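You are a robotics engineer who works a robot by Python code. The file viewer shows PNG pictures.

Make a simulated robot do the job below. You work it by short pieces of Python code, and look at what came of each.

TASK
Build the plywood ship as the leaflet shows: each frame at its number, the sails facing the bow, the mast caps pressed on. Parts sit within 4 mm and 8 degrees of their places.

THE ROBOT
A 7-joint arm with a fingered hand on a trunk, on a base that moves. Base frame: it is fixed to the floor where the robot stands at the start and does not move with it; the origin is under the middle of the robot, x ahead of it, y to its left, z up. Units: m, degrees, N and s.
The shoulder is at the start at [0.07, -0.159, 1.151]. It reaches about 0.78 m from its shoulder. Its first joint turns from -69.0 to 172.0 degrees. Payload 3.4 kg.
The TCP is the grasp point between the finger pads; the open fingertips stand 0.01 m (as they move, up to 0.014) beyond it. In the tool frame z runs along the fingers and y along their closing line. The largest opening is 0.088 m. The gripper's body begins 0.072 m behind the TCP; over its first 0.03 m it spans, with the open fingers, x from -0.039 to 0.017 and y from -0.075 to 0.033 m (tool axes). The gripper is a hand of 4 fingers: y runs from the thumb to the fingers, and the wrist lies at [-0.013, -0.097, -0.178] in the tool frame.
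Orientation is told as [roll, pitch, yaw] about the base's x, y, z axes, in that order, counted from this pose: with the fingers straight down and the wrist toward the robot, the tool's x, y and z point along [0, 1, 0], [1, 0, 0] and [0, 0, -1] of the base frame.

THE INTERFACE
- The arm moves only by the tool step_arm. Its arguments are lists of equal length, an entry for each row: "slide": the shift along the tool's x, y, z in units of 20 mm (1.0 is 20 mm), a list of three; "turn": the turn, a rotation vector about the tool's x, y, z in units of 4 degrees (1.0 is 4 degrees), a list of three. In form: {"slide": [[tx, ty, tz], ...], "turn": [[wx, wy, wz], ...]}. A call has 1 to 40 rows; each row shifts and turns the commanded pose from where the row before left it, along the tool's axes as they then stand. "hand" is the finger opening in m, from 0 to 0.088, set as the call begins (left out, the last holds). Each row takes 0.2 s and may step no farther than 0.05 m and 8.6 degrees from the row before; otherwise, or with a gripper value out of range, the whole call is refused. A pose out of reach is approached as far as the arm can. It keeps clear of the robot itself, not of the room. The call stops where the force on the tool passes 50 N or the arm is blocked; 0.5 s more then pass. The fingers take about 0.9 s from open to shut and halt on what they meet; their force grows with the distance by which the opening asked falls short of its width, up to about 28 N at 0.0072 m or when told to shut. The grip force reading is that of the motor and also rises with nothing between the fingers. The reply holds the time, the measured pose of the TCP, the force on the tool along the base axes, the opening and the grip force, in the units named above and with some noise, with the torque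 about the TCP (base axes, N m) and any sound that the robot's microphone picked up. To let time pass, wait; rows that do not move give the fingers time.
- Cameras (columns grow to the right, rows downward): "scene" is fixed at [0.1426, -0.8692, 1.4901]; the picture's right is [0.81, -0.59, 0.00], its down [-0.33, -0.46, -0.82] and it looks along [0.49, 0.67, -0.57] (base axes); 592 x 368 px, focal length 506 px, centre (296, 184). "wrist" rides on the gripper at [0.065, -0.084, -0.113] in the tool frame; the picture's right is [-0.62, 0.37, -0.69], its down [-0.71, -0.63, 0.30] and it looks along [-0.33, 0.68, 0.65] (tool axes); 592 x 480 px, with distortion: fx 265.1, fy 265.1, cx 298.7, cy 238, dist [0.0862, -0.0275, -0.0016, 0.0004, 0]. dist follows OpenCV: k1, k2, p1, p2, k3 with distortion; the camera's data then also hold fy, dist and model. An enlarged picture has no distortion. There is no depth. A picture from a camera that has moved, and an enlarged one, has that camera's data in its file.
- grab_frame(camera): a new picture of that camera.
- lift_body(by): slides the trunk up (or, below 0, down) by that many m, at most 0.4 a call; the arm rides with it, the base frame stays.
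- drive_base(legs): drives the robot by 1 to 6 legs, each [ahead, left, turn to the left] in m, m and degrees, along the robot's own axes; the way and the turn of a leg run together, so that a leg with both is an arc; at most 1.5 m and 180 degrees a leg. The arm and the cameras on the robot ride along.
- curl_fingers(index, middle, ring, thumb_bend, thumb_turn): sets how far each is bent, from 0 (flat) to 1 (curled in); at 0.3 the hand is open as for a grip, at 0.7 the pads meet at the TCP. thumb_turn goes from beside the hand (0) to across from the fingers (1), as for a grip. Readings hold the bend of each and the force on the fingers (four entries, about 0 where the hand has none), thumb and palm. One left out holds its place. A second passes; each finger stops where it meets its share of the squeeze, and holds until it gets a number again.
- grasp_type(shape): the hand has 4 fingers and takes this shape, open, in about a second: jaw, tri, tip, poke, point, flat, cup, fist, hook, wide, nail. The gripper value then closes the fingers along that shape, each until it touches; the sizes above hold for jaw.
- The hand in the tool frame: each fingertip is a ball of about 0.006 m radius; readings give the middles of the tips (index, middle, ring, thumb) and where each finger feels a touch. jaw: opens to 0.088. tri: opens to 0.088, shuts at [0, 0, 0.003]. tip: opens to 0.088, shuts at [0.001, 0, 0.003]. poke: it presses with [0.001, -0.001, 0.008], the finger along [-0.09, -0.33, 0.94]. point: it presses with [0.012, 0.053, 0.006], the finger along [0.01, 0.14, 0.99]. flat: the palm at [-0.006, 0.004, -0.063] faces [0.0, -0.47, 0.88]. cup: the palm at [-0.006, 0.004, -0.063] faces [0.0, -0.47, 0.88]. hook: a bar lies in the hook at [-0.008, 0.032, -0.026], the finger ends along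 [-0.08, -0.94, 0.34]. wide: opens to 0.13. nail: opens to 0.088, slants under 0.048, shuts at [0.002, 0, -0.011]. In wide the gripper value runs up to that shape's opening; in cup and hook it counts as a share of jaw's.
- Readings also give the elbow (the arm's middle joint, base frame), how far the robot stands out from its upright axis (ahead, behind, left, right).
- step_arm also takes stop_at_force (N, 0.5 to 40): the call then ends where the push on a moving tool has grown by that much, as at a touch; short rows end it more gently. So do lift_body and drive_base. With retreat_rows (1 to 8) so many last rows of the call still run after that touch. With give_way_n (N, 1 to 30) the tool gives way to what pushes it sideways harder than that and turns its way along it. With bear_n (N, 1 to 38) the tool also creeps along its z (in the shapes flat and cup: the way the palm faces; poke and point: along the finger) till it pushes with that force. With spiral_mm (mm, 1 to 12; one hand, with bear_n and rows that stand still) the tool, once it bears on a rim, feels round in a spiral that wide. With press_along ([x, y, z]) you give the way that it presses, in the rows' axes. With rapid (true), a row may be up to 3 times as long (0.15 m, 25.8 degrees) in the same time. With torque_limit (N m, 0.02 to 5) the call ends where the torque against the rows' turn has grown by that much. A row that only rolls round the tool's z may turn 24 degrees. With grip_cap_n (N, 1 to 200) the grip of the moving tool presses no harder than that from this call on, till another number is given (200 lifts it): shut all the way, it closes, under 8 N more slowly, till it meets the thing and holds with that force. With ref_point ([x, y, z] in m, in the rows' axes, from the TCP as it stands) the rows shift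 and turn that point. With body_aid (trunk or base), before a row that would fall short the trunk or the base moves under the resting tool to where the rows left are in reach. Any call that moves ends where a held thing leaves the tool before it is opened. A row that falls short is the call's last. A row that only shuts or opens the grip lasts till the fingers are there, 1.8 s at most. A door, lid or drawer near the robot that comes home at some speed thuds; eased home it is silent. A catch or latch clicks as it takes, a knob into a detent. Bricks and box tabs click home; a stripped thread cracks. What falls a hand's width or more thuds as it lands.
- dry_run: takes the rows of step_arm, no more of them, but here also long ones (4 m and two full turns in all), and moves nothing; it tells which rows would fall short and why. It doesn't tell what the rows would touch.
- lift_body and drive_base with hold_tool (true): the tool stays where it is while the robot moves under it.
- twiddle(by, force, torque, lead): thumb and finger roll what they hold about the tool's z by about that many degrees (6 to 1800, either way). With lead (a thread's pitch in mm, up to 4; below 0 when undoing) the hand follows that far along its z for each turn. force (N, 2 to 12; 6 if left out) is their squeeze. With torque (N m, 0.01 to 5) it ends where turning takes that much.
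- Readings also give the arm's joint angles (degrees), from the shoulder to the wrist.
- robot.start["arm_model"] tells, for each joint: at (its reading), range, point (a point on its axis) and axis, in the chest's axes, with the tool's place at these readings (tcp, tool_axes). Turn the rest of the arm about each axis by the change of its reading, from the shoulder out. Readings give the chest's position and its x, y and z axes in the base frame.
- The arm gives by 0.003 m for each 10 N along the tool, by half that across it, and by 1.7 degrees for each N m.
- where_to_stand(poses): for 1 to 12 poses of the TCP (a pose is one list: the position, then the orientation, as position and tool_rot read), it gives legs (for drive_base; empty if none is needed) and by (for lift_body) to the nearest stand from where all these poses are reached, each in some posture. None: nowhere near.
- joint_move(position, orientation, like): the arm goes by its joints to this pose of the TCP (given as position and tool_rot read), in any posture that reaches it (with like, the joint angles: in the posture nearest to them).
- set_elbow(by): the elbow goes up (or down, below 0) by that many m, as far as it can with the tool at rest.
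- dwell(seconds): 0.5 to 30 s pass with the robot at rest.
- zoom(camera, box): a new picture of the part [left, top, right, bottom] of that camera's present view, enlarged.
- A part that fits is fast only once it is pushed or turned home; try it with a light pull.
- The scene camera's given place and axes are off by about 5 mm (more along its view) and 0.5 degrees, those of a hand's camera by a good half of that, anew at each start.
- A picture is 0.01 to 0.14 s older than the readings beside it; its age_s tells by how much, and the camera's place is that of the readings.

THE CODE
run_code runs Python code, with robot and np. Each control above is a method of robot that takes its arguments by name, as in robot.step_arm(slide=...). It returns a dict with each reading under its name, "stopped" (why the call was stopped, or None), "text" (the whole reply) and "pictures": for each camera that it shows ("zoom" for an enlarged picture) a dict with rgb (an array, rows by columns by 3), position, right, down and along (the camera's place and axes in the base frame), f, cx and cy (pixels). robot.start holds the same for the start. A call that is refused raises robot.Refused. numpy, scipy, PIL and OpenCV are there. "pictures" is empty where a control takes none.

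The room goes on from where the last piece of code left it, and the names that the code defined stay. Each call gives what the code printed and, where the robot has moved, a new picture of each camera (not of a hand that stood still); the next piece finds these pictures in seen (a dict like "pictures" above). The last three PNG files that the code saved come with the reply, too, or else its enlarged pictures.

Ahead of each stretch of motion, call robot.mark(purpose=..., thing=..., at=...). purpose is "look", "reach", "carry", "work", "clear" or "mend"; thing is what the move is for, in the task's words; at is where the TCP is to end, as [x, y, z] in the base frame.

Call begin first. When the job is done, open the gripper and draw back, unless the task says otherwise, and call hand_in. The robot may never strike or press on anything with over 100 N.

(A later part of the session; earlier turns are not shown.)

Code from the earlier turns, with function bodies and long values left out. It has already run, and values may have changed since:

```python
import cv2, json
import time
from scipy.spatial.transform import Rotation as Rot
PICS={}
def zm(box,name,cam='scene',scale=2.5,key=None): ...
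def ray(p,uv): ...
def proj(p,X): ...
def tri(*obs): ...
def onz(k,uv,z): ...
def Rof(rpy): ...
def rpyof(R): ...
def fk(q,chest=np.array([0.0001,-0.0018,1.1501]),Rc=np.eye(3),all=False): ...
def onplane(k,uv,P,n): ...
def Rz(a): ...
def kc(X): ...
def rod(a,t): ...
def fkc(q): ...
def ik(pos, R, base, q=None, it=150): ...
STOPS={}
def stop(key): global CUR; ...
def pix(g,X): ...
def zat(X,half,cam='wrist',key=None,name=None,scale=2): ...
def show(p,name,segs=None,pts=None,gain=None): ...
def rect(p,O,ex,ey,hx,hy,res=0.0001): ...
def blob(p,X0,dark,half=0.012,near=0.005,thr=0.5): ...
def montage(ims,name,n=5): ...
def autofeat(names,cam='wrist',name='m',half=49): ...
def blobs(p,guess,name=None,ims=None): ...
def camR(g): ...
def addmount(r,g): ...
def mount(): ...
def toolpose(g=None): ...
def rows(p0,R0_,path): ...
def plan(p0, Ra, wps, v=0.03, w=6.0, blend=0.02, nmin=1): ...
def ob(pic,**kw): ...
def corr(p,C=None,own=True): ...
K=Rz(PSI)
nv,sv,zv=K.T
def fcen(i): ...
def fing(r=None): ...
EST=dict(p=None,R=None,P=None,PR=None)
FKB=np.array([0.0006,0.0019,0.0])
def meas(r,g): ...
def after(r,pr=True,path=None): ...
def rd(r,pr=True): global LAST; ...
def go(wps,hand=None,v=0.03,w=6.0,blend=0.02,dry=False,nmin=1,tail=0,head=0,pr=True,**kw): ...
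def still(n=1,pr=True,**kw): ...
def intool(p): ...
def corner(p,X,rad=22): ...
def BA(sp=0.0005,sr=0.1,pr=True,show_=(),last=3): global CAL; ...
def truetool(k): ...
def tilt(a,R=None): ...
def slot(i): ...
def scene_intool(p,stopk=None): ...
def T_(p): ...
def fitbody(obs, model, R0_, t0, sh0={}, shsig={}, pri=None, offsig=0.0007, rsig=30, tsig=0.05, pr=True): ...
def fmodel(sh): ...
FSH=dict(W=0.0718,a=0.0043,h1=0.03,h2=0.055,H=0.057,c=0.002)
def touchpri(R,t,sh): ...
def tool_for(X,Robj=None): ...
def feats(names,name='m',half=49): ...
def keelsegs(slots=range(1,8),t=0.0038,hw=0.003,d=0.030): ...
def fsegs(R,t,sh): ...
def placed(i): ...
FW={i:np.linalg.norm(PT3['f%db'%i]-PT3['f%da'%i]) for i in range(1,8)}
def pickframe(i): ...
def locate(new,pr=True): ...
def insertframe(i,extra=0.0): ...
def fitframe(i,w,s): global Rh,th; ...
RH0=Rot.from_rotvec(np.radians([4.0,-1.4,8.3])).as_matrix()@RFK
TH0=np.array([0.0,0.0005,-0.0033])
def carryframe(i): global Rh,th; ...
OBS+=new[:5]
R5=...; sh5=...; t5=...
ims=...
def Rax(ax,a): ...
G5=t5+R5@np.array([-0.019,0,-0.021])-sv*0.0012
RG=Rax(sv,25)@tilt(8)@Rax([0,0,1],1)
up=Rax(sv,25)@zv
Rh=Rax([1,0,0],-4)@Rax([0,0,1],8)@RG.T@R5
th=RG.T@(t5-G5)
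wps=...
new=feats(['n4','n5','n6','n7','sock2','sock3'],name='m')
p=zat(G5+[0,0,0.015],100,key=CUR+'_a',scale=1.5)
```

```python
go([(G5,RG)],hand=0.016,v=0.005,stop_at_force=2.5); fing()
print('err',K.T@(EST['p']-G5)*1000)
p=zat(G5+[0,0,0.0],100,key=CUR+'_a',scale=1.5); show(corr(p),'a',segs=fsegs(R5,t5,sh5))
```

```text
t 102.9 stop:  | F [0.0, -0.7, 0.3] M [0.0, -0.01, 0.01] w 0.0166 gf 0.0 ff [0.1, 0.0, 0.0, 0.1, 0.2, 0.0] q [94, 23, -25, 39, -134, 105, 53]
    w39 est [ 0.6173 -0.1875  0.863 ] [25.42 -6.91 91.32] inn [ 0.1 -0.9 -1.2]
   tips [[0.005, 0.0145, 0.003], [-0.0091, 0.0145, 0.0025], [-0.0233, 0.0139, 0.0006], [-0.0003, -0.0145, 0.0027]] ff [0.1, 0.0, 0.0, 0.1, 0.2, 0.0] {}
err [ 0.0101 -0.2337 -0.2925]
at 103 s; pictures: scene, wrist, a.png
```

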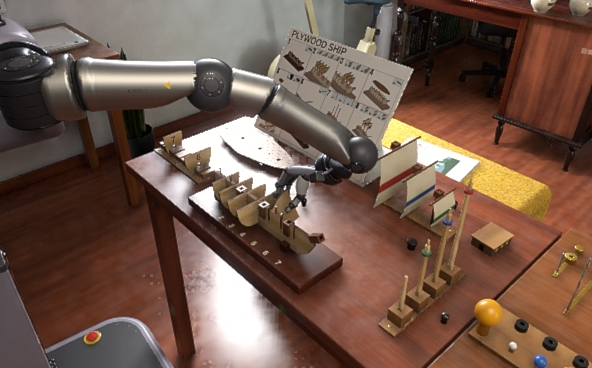

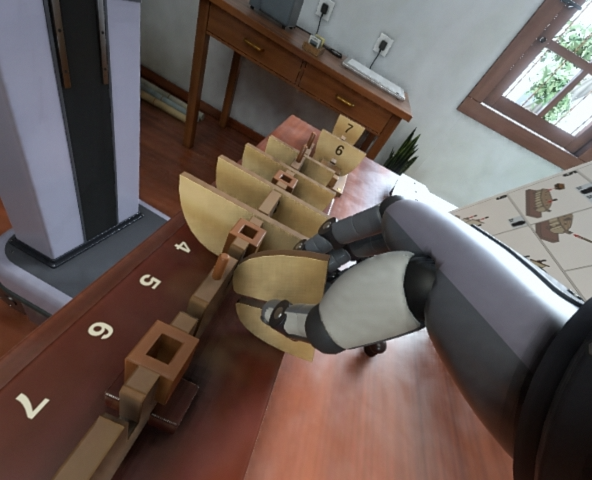

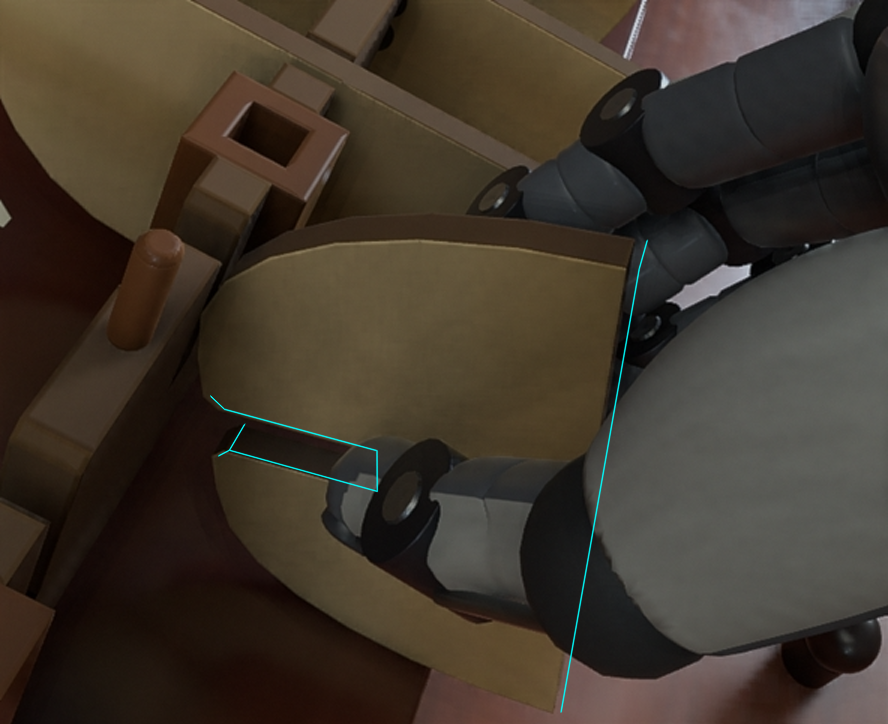

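```python
still(1,hand=0.0,grip_cap_n=9); fing()
if LAST['grasp_force']>5 and sum(t is not None for t in LAST.get('touch',[]))>=3:
    p0=EST['p'].copy(); c=tool_for(slot(5)+[0,0,0.064])
    go([(p0+[0,0,0.055],None),(c[0]+[0,0,0.022],c[1]),c],v=0.012,w=5,blend=0.008,tail=2); fing()
    zat(EST['p']+[0,0,-0.005]+nv*0.015,104,name='a',key=CUR+'_a'); zat(slot(5)+[0,0,0.035],48,cam='scene',key='s'+CUR,name='b',scale=1.5)
```

```text
t 104.5 stop:  | F [0.8, 0.0, 0.3] M [-0.02, 0.0, -0.03] w 0.0004 gf 8.4 ff [6.0, 2.3, 1.2, 0.0, 9.6, 0.0] q [94, 23, -25, 39, -134, 105, 53]
   extra {'mean force': [0.01, -0.07, 0.26], 'touch': [[0.006, 0.0038, 0.0041], [-0.0088, 0.0013, 0.0031], [-0.022, -0.0017, 0.0004], [0.0001, -0.0022, 0.0032]]}
    w40 est [ 0.6173 -0.1876  0.8628] [25.45 -6.94 91.3 ] inn [ 0.1 -0.7 -1. ]
   tips [[0.0058, 0.0078, 0.0039], [-0.0092, 0.0053, 0.0029], [-0.0234, 0.0018, 0.0005], [0.0007, -0.006, 0.0038]] ff [6.0, 2.3, 1.2, 0.0, 9.6, 0.0] {'touch': [[0.006, 0.0038, 0.0041], [-0.0088, 0.0013, 0.0031], [-0.022, -0.0017, 0.0004], [0.0001, -0.0022, 0.0032]]}
t 109.6 stop:  | F [0.0, -0.5, 1.1] M [0.02, 0.0, -0.01] w 0.0004 gf 8.8 ff [6.0, 2.1, 1.9, 0.1, 9.9, 0.0] q [150, 41, -39, 109, -131, 58, -33]
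   extra {'mean force': [0.2, -0.16, -0.38], 'touch': [[0.0063, 0.0044, 0.003], [-0.0077, 0.0011, 0.0034], [-0.0223, -0.0019, 0.001], [-0.0004, -0.004, 0.0037]]}
    w41 est [ 0.5639 -0.1971  0.9139] [-43.98   3.26 104.2 ] inn [-0.8  0.5  0.9]
   tips [[0.0049, 0.0071, 0.0026], [-0.0091, 0.0051, 0.0034], [-0.0234, 0.0018, 0.0005], [-0.0001, -0.0064, 0.0032]] ff [6.0, 2.1, 1.9, 0.1, 9.9, 0.0] {'touch': [[0.0063, 0.0044, 0.003], [-0.0077, 0.0011, 0.0034], [-0.0223, -0.0019, 0.001], [-0.0004, -0.004, 0.0037]]}
at 110 s; pictures: scene, wrist, a.png, b.png
```

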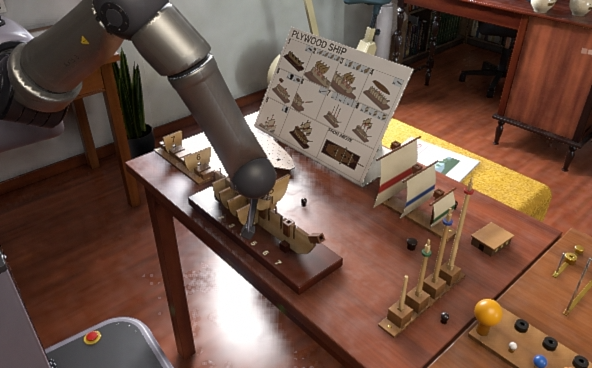

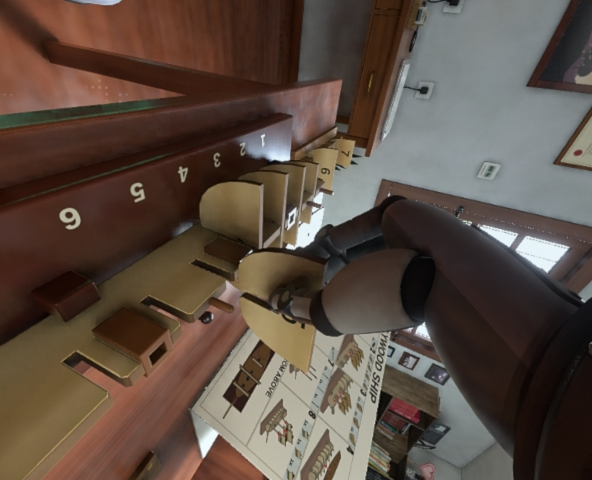

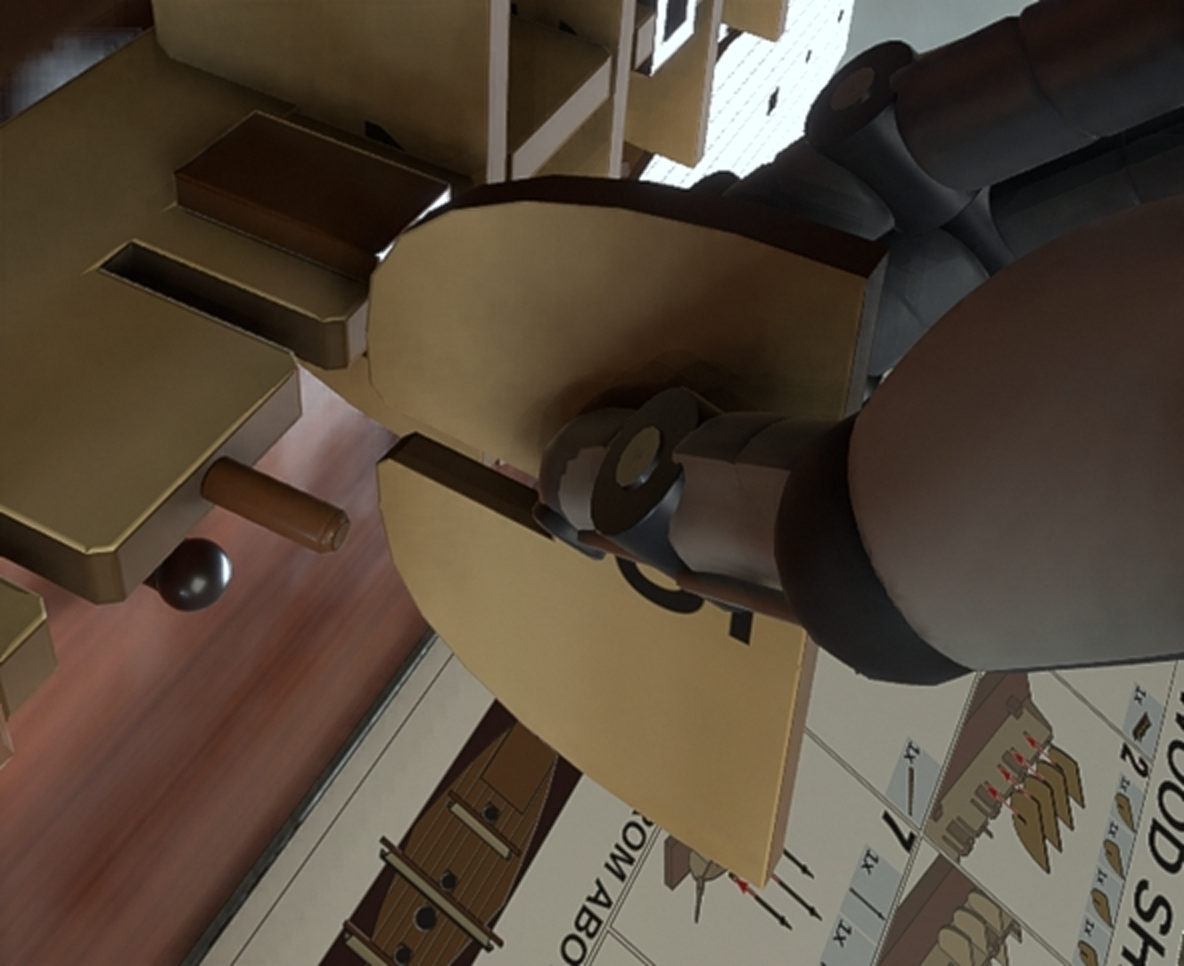

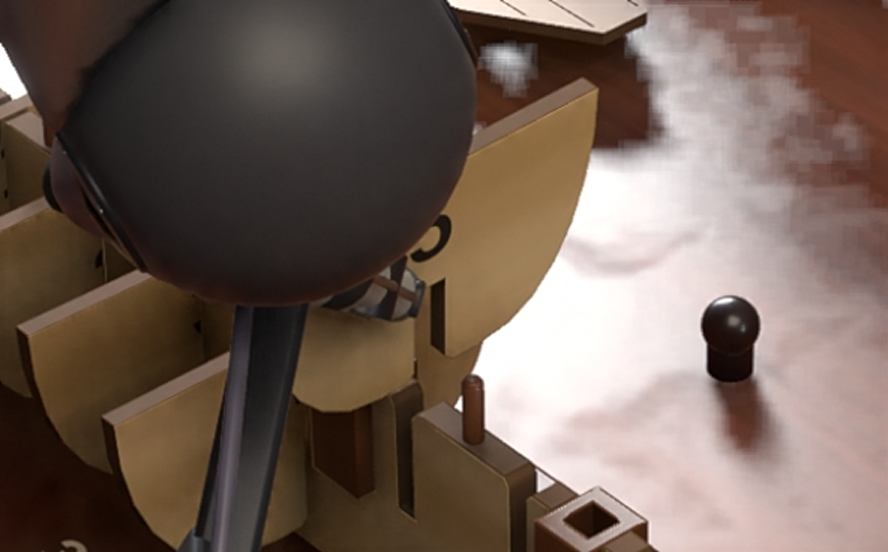

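```python
OBS+=[o for o in new if o[0] in('n4','n5','n6','sock2')]
new=feats(['n2','n3','n4','n5','n6'],name='m'); locate(new); OBS+=new
ob(CUR+'_a',peg3t=(340,530),cap1=(195,574)); ob('w37_f',peg3t=(387,249),cap1=(1047,799)); ob('s37_f',peg3t=(407,326),cap1=(821,240))
t=time.time();BA(sp=0.0009,show_=['sock1','sock2','sock3','peg1t','peg2t','peg3t','cap1']);print(time.time()-t)
EST['p'],EST['R']=truetool(CUR);STOPS[CUR].update(p=EST['p'].copy(),R=EST['R'].copy())
obs=[(T_(CUR+'_a'),0,dict(TL=(865,279),TLb=(889,249),TR=(762,888),CR=(391,456),BR=(376,464),CRb=(417,432))),(T_('s'+CUR),1,dict(TR=(598,87),TRb=(581,77),SR=(445,278),CR=(445,353),BR=(452,357)))]
Rh,th,sh=fitbody(obs,fmodel,Rh,th,dict(FSH,W=FW[5]),dict(W=0.0003),pri=touchpri)
print('frame in keel coords',(K.T@(EST['R']@th+EST['p']-slot(5))*1000).round(2),np.degrees(Rot.from_matrix(K.T@EST['R']@Rh).as_rotvec()).round(2))
show(corr(PICS[CUR+'_a']),'a',segs=keelsegs([5,6])+fsegs(EST['R']@Rh,EST['R']@th+EST['p'],sh))
```

```text
n2 [-5.4  4.4]; n3 [-1.5  0.6]; n4 [-1.5  0.7]; n5 [-1.5  0.8]; n6 [-1.5  0.8]; 
locate d [ 0.56 -0.43  0.3 ] rot [ 0.01 -0.02 -0.07] res [7.  0.8 0.6 0.1 0.4]
scene [-2.64  4.4  -2.46  0.11  0.51  0.06] mount [-1.07 -1.66  1.4   0.23 -0.05 -0.08] sd [0.38 0.37 0.52 0.07 0.06 0.08] touch [0.3 1.1]
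w37 [ 1.53 -1.18  0.12  0.   -0.02  0.06] tcp [ 0.5817 -0.1904  0.9259]
w38 [-0.44 -0.2   0.61 -0.03  0.06 -0.01] tcp [ 0.639  -0.1851  0.9111]
w41 [ 0.63 -0.17  0.13 -0.01 -0.01 -0.07] tcp [ 0.5638 -0.1972  0.9145]
rms 0.58 [('n2', 'w41', array([-3.7,  7.4]))]
sock1 [ 0.572  -0.0957  0.8703] [0.43 0.5  0.58]
sock2 [ 0.5795 -0.1715  0.8703] [0.45 0.46 0.57]
sock3 [ 0.5868 -0.2471  0.8704] [0.51 0.48 0.58]
peg1t [ 0.5648 -0.0195  0.8858] [0.44 0.69 0.59]
peg2t [ 0.5684 -0.0575  0.8858] [0.42 0.58 0.58]
peg3t [ 0.5831 -0.2088  0.8858] [0.5  0.49 0.56]
cap1 [ 0.7161 -0.1276  0.7938] [0.93 0.77 0.91]
2.617475986480713
fit t [-25.58  -4.25  -2.55] sd [0.22 0.27 0.35] drot [-2.67 -2.49  3.08] sd [0.22 0.13 0.21] off [ 0.3  0.2 -0. ] {'W': np.float64(93.35)} rms 0.8 max 1.4
frame in keel coords [-1.24 -5.69 63.95] [ 4.36 -1.8  -0.32]
at 110 s; pictures: m.png, a.png
```

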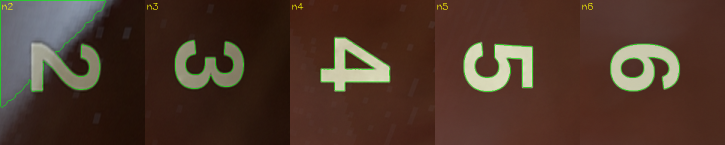

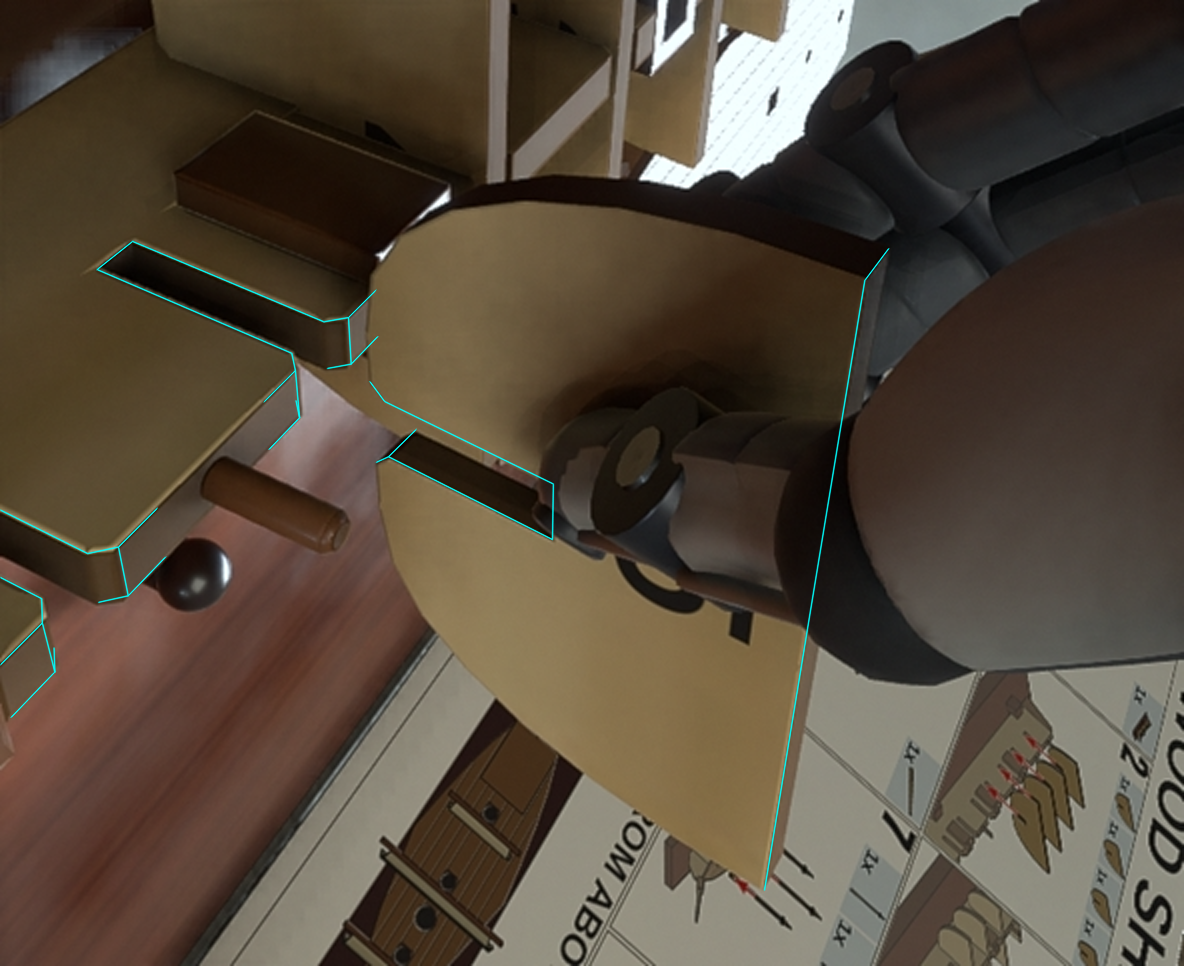

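```python
OBS=[o for o in OBS if not(o[0]=='n2' and o[1]['stop']=='w41')]
def inkeel(i):
    e=K.T@(EST['R']@th+EST['p']-slot(i))*1000; b=K.T@(EST['R']@(th+Rh@[0,0,-0.054])+EST['p']-slot(i))*1000
    print('frame top',e.round(2),'bottom',b.round(2),'rot',np.degrees(Rot.from_matrix(K.T@EST['R']@Rh).as_rotvec()).round(2)); return e,b
go([tool_for(slot(5)+[0,0,0.060]),tool_for(slot(5)+[0,0,0.056]),tool_for(slot(5)+[0,0,0.032])],v=0.005,w=1.5,blend=0.001,stop_at_force=3)
new=feats(['n3','n4','n5','n6'],name='m'); locate(new); inkeel(5)
p=zat(slot(5)+[0,0,0.005],104,key=CUR+'_a',scale=1.5)
show(corr(p),'a',segs=keelsegs([5,6])+fsegs(EST['R']@Rh,EST['R']@th+EST['p'],sh))
```

```text
t 112.3 stop:  | F [-0.5, 0.1, 0.6] M [0.01, -0.03, -0.02] w 0.0004 gf 8.8 ff [5.7, 2.2, 1.6, 0.1, 9.5, 0.0] q [146, 42, -35, 110, -130, 51, -36]
   extra {'touch': [[0.0058, 0.0034, 0.003], [-0.008, 0.0016, 0.0034], [-0.0224, -0.0025, 0.0003], [-0.0003, -0.0031, 0.0027]]}
    w42 est [ 0.564  -0.1931  0.8831] [-41.52   7.33 104.72] inn [-0.  -0.4  0.2]
n3 [-0.1 -0.8]; n4 [-0.2 -0.5]; n5 [-0.2 -0.4]; n6 [-0.3 -0.2]; 
locate d [ 0.2  -0.1   0.29] rot [-0.03 -0.01  0.07] res [0.6 0.3 0.2 0.5]
frame top [ 0.16 -0.14 32.34] bottom [  0.19  -0.2  -21.66] rot [-0.07 -0.03  0.11]
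at 112 s; pictures: scene, wrist, m.png, a.png
```

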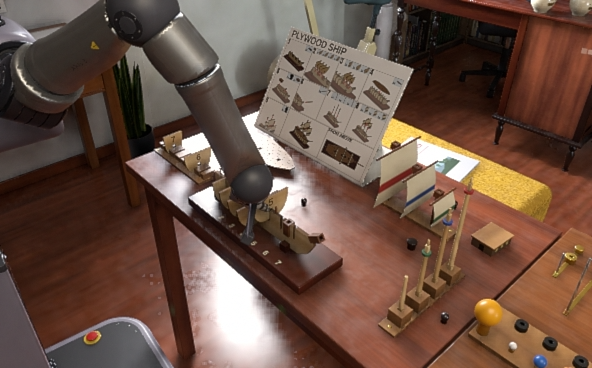

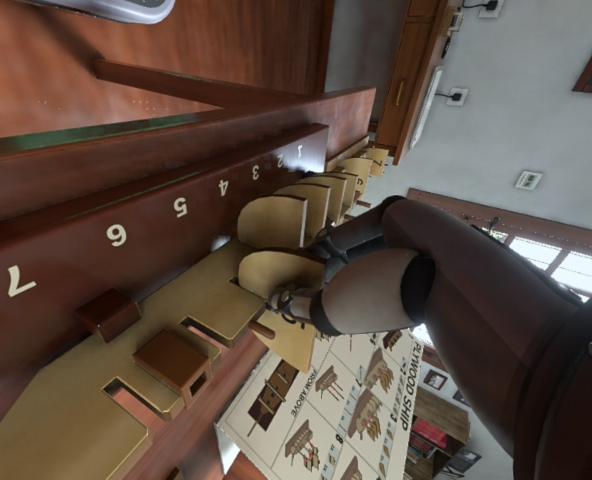

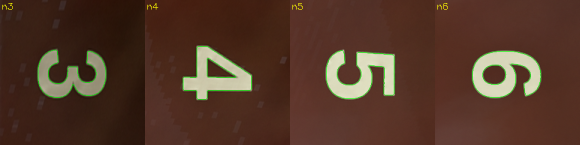

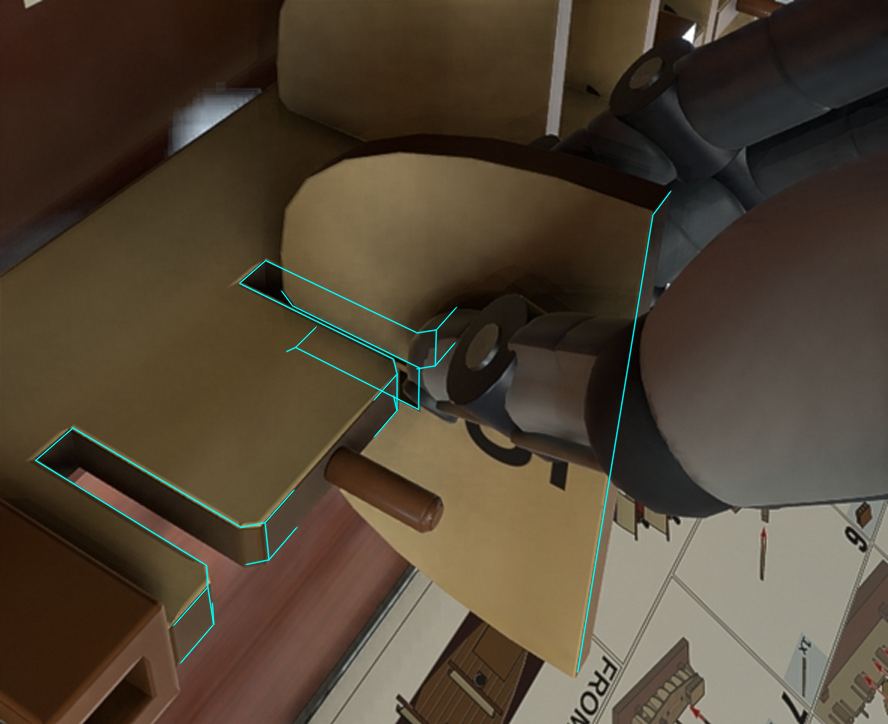

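```python
go([tool_for(slot(5)+[0,0,0.015])],v=0.005,stop_at_force=3)
e,b=inkeel(5)
if e[2]<19:
    q=EST['p']+Rax(sv,-40)@zv*0.03+[0,0,0.025]
    robot.mark(purpose='clear',thing='frame 5',at=q.tolist())
    go([(EST['p']+Rax(sv,-40)@zv*0.02+[0,0,0.004],None),(q,None)],hand=0.012,head=2,v=0.012,blend=0.005)
    new=feats(['n3','n4','n5','n6'],name=None); locate(new)
p=zat(slot(5)+[0,0,-0.01],104,key=CUR+'_a',scale=1.5); show(corr(p),'a',segs=placed(5)[:2])
```

```text
t 113.9 stop: stopped in row 6: the force on the tool changed by as much as was asked; the commanded pos | F [0.5, -1.1, 0.8] M [-0.02, 0.01, 0.02] w 0.0004 gf 8.4 ff [5.7, 3.0, 1.2, 0.0, 9.6, 0.0] q [144, 43, -34, 109, -129, 50, -37]
   extra {'touch': [[0.0065, 0.004, 0.0034], [-0.0079, 0.0022, 0.0033], [-0.0206, -0.0024, -0.0003], [0.0, -0.003, 0.0021]]}
    w43 est [ 0.5639 -0.1931  0.871 ] [-41.51   7.32 104.73] inn [-0.7 -0.2  0. ]
frame top [-0.07 -0.05 19.98] bottom [ -0.05  -0.07 -34.02] rot [-0.02 -0.02  0.04]
at 114 s; pictures: scene, wrist, a.png
```

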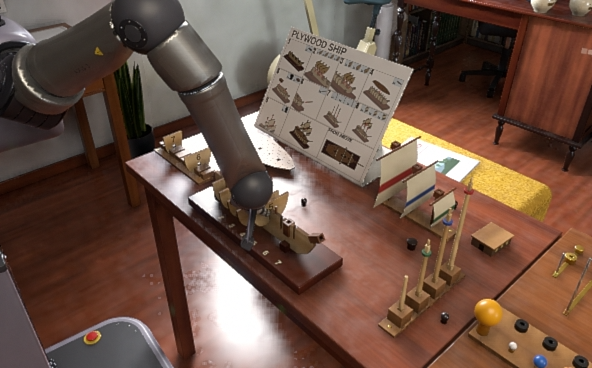

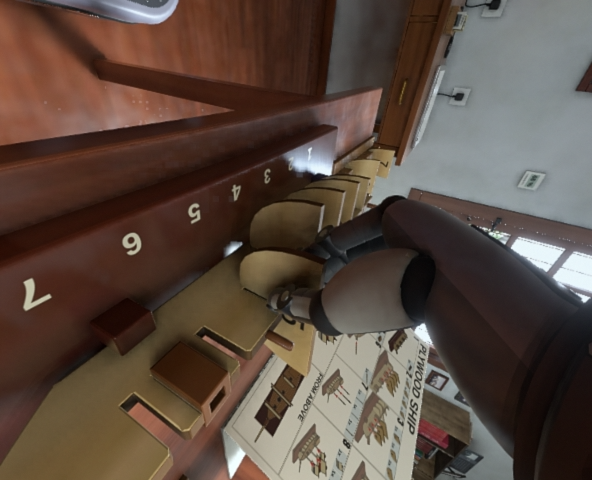

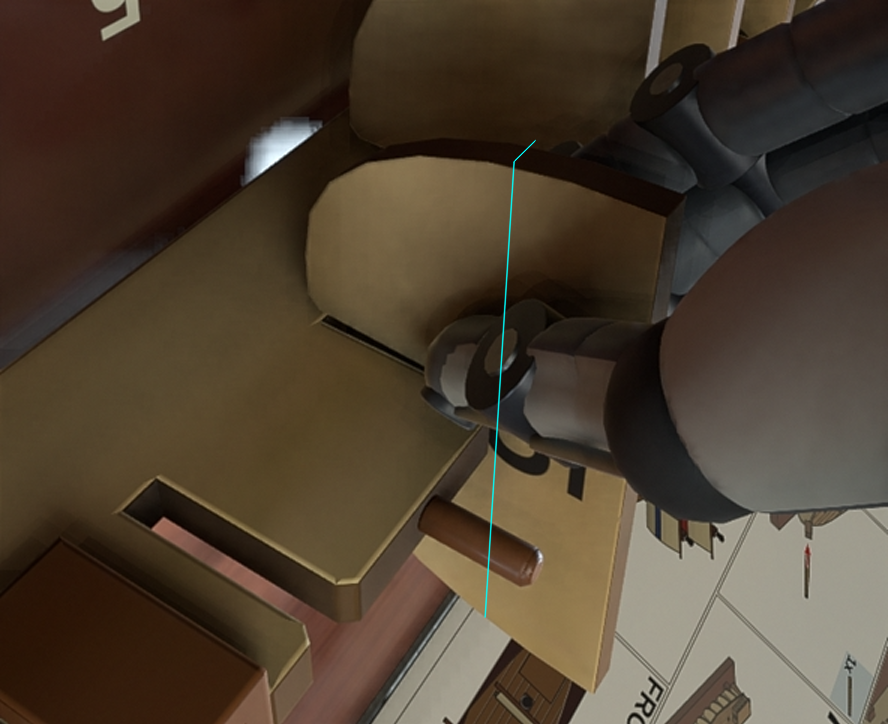

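```python
new=feats(['n4','n5','n6','n7'],name=None); locate(new); inkeel(5)
p=zat(slot(5)+[0,0,-0.028],40,key=CUR+'_b',scale=1.5,name='b')
p=PICS[CUR+'_a'];show(corr(p),'a',segs=fsegs(EST['R']@Rh,EST['R']@th+EST['p'],sh))
```

```text
n4 [-1.  -0.7]; n5 [-0.9 -0.7]; n6 [-0.9 -0.8]; n7 [-0.8 -0.8]; 
locate d [0.3  0.52 0.34] rot [-0.03 -0.01  0.06] res [0.4 0.2 0.1 0.3]
frame top [ 0.28  0.46 20.32] bottom [  0.31   0.42 -33.68] rot [-0.05 -0.03  0.1 ]
at 114 s; pictures: b.png, a.png
```

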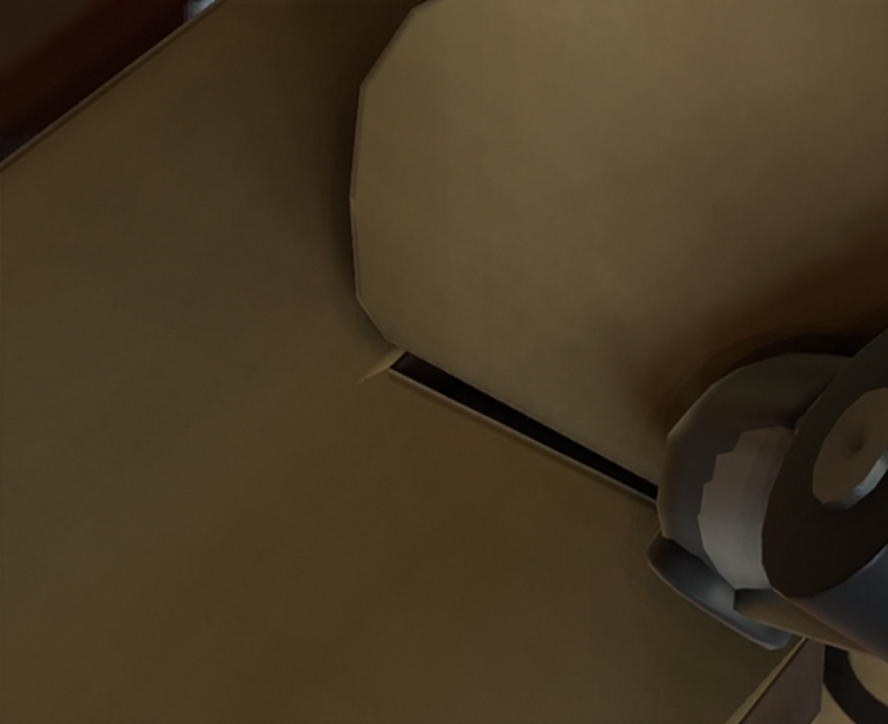

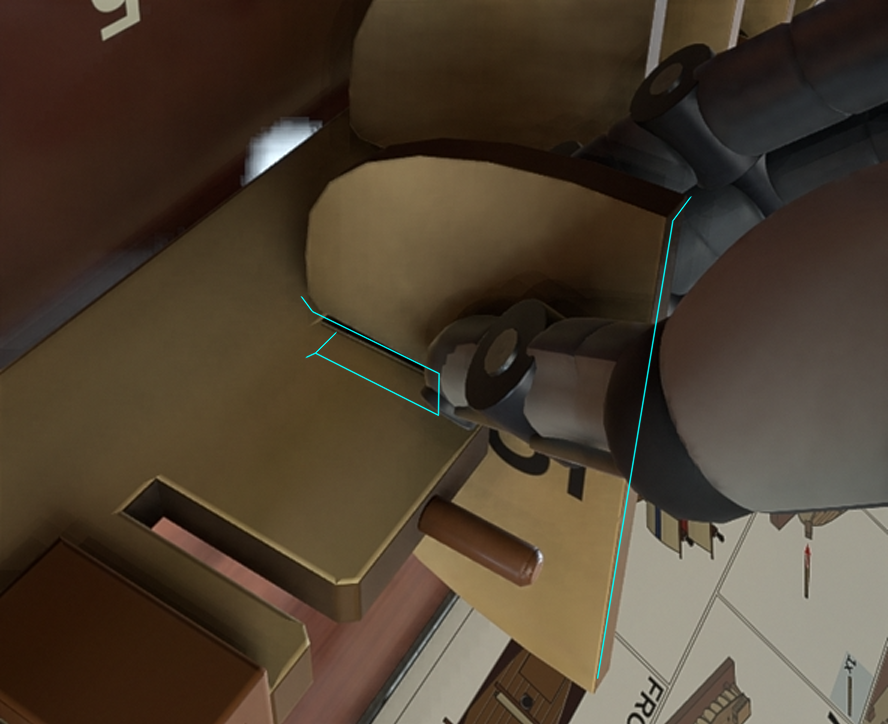

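```python
go([(EST['p']+[0,0,-0.005]-sv*0.0004,None)],v=0.002,stop_at_force=5)
p=zat(slot(5)+[0,0,-0.028],40,key=CUR+'_b',scale=1.5,name='b'); inkeel(5)
```

```text
t 115.2 stop:  | F [0.0, -1.4, 4.7] M [0.07, -0.04, 0.04] w 0.0004 gf 8.7 ff [5.6, 8.4, 0.8, 0.0, 9.6, 0.0] q [143, 44, -33, 109, -129, 50, -38]
   extra {'touch': [[0.0058, 0.0046, 0.0028], [-0.0085, 0.0049, 0.0055], [-0.0201, -0.0033, 0.0001], [-0.0011, -0.0031, 0.0038]]}
    w44 est [ 0.5641 -0.1929  0.8668] [-41.57   7.37 104.8 ] inn [-1.4  0.4  2.8]
frame top [ 0.08  0.14 15.72] bottom [  0.16   0.08 -38.28] rot [-0.06 -0.09  0.13]
at 115 s; pictures: scene, wrist, b.png
```

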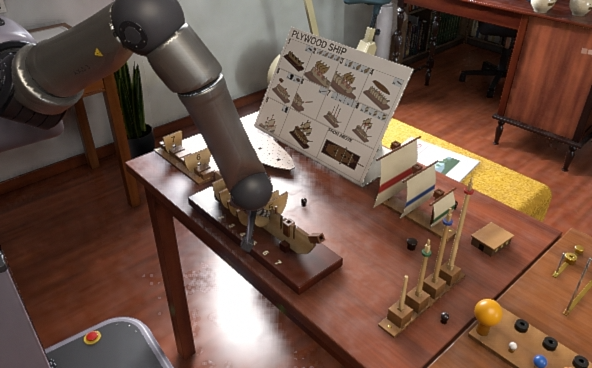

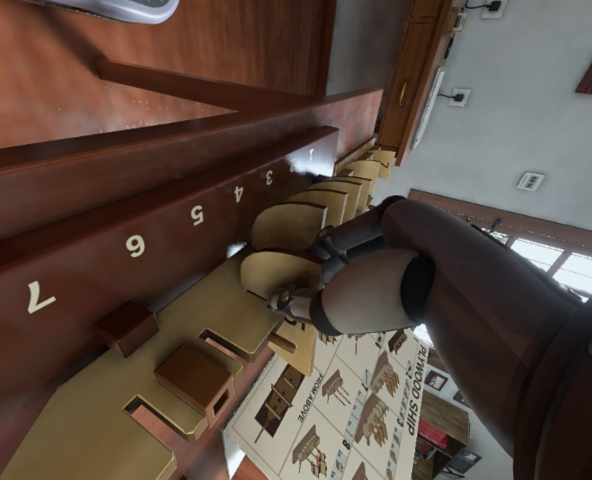

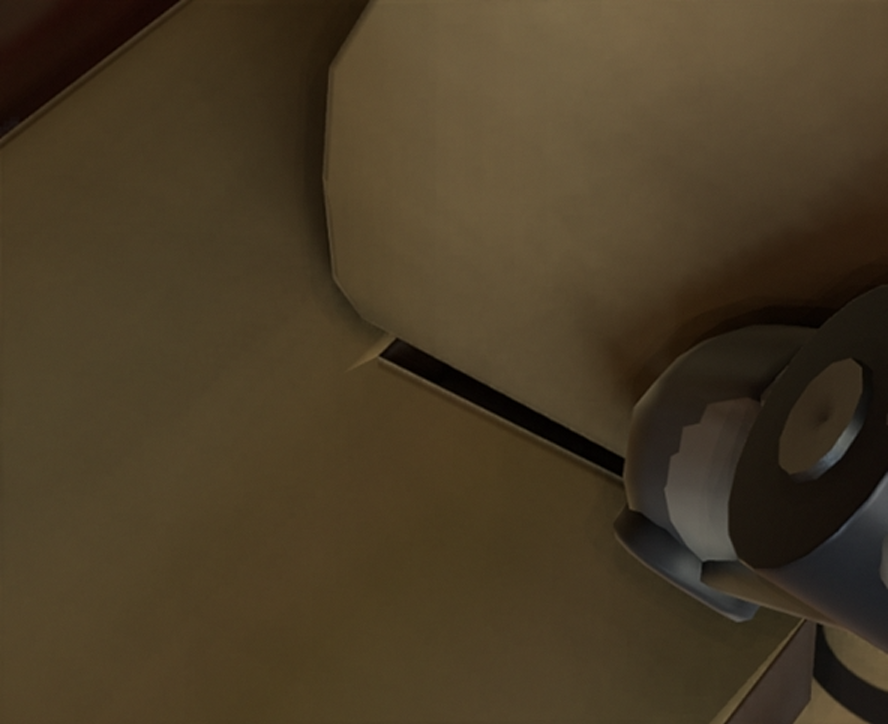

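```python
bk=Rax(sv,-40)@zv
q=EST['p']+bk*0.03+[0,0,0.028]
robot.mark(purpose='clear',thing='frame 5',at=q.tolist())
go([(EST['p']+bk*0.02+[0,0,0.005],None),(q,None)],hand=0.012,head=3,v=0.012,blend=0.005)
new=feats(['n3','n4','n5','n6'],name=None); locate(new)
p=zat(slot(5)+[0,0,-0.01],104,key=CUR+'_a',scale=1.5); show(corr(p),'a',segs=placed(5)[:2])
```

```text
t 119.0 stop:  | F [0.3, 0.6, 0.4] M [0.02, -0.05, 0.0] w 0.0129 gf 0.1 ff [0.0, 0.0, 0.0, 0.1, 0.0, 0.0] q [152, 36, -42, 115, -129, 55, -37]
    w45 est [ 0.5446 -0.1946  0.9173] [-41.6    7.37 104.74] inn [-1.1  0.7 -1.9]
n3 [-1.  -1.6]; n4 [-1.  -1.4]; n5 [-1.  -1.3]; n6 [-1.  -1.2]; 
locate d [-0.46  0.55 -0.68] rot [ 0.02  0.02 -0.04] res [0.4 0.2 0.1 0.6]
at 119 s; pictures: scene, wrist, a.png
```

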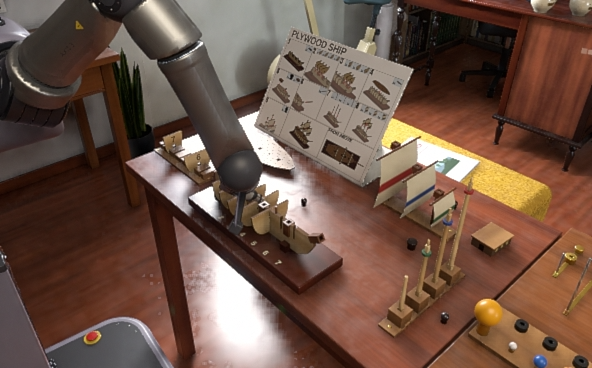

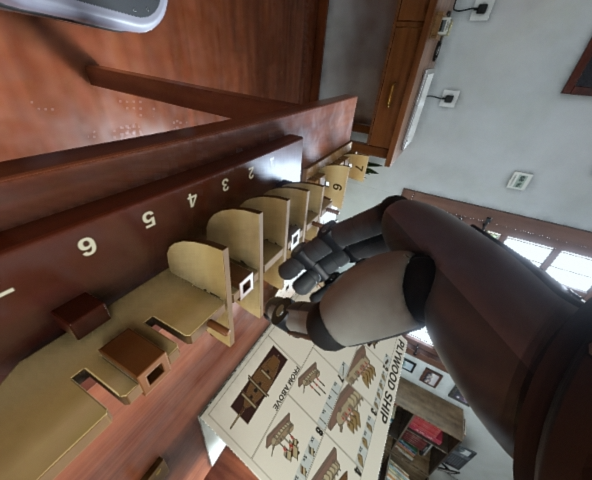

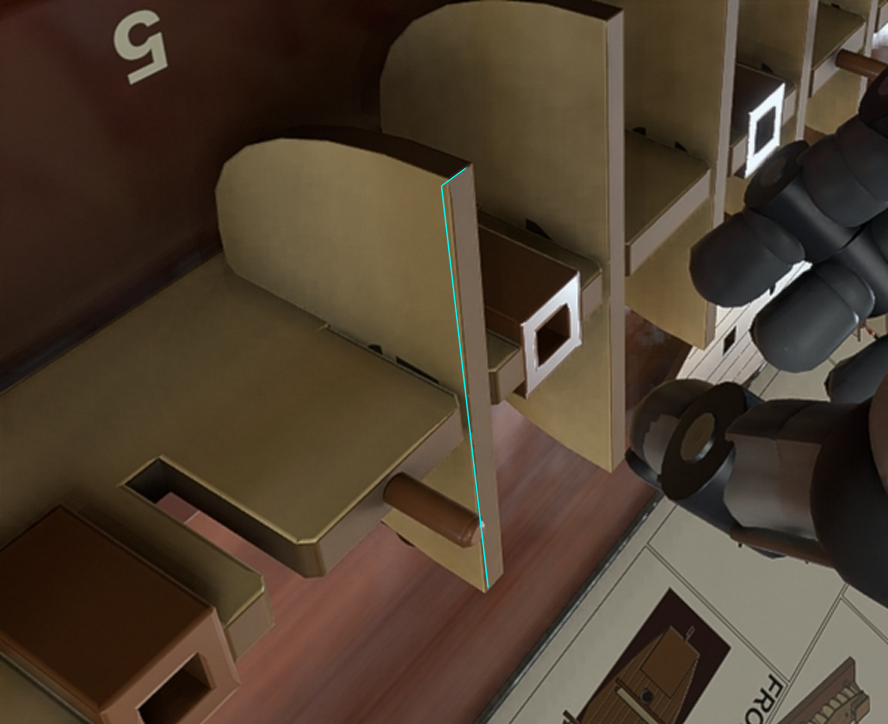

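```python
def pickframe(i):
    c=fcen(i)-sv*0.0015
    robot.mark(purpose='reach',thing='frame %d'%i,at=(c+[0,0,-0.003]).tolist())
    go([(slot(1)+[0,0,0.05]+sv*0.03,tilt(8)),(c+[0,0,0.045]-sv*0.03,tilt(8)),(c+[0,0,0.026],None),(c+[0,0,0.012],None)],hand=0.016,v=0.035,blend=0.012,pr=False)
    go([(c+[0,0,0.009],tilt(8)),(c+[0,0,-0.003],None)],v=0.005,blend=0.001,stop_at_force=2.5)
    if LAST['stopped']: return False
    still(1,hand=0.0,grip_cap_n=8)
    return LAST['grasp_force']>5 and sum(t is not None for t in LAST.get('touch',[]))>=3
def carryframe(i):
    global Rh,th
    Rh,th=RH0,TH0
    robot.mark(purpose='carry',thing='frame %d'%i,at=(slot(i)+[0,0,0.01]).tolist())
    p0=EST['p'].copy(); b=tool_for(slot(i)+[0,0,0.080]+sv*0.004);c=tool_for(slot(i)+[0,0,0.064])
    top=np.r_[p0[:2]-sv[:2]*0.03,0.948]
    go([(p0+[0,0,0.03],None),(p0+[0,0,0.075],None),(top,tilt(6)),b,c],v=0.026,blend=0.012,tail=1)
    zat(EST['p']+[0,0,-0.016],100,name='a',key=CUR+'_a'); zat(EST['p']+[0,0,-0.025],48,cam='scene',key='s'+CUR,name='b',scale=1.5)
if pickframe(6): carryframe(6)
```

```text
t 124.1 stop:  | F [0.3, 0.4, -0.5] M [0.04, -0.01, 0.0] w 0.0157 gf 0.0 ff [0.0, 0.0, 0.0, 0.1, 0.0, 0.0] q [122, -6, 3, 105, -105, 48, 23]
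    w47 est [0.5859 0.1384 0.84  ] [-0.09 -8.03 95.7 ] inn [-1.3  0.9  1.5]
t 125.4 stop:  | F [-0.5, 0.1, 0.6] M [-0.02, -0.01, 0.02] w 0.0 gf 7.9 ff [6.0, 0.8, 2.1, 0.0, 8.9, 0.0] q [122, -6, 3, 105, -105, 48, 23]
   extra {'mean force': [-0.03, -0.04, 0.72], 'touch': [[0.0059, 0.0, 0.0024], [-0.0087, 0.0004, 0.0021], [-0.0246, 0.0, 0.0009], [-0.0006, -0.0049, 0.0027]]}
    w48 est [0.5855 0.1386 0.8402] [-0.13 -8.02 95.72] inn [-1.2  0.6  0.9]
t 130.5 stop:  | F [0.1, -0.2, 0.4] M [0.01, 0.03, 0.01] w 0.0019 gf 8.4 ff [4.9, 1.6, 1.0, 0.0, 7.6, 0.0] q [123, 24, -34, 74, -143, 89, 20]
   extra {'touch': [[0.0066, 0.0029, 0.003], [-0.0091, 0.0014, 0.002], [-0.0234, -0.0021, -0.0004], [0.0006, -0.0027, 0.0022]]}
    w49 est [ 0.5853 -0.2295  0.9312] [  1.24  -4.23 103.75] inn [ 0.4 -2.   0.4]
at 131 s; pictures: scene, wrist, a.png, b.png
```

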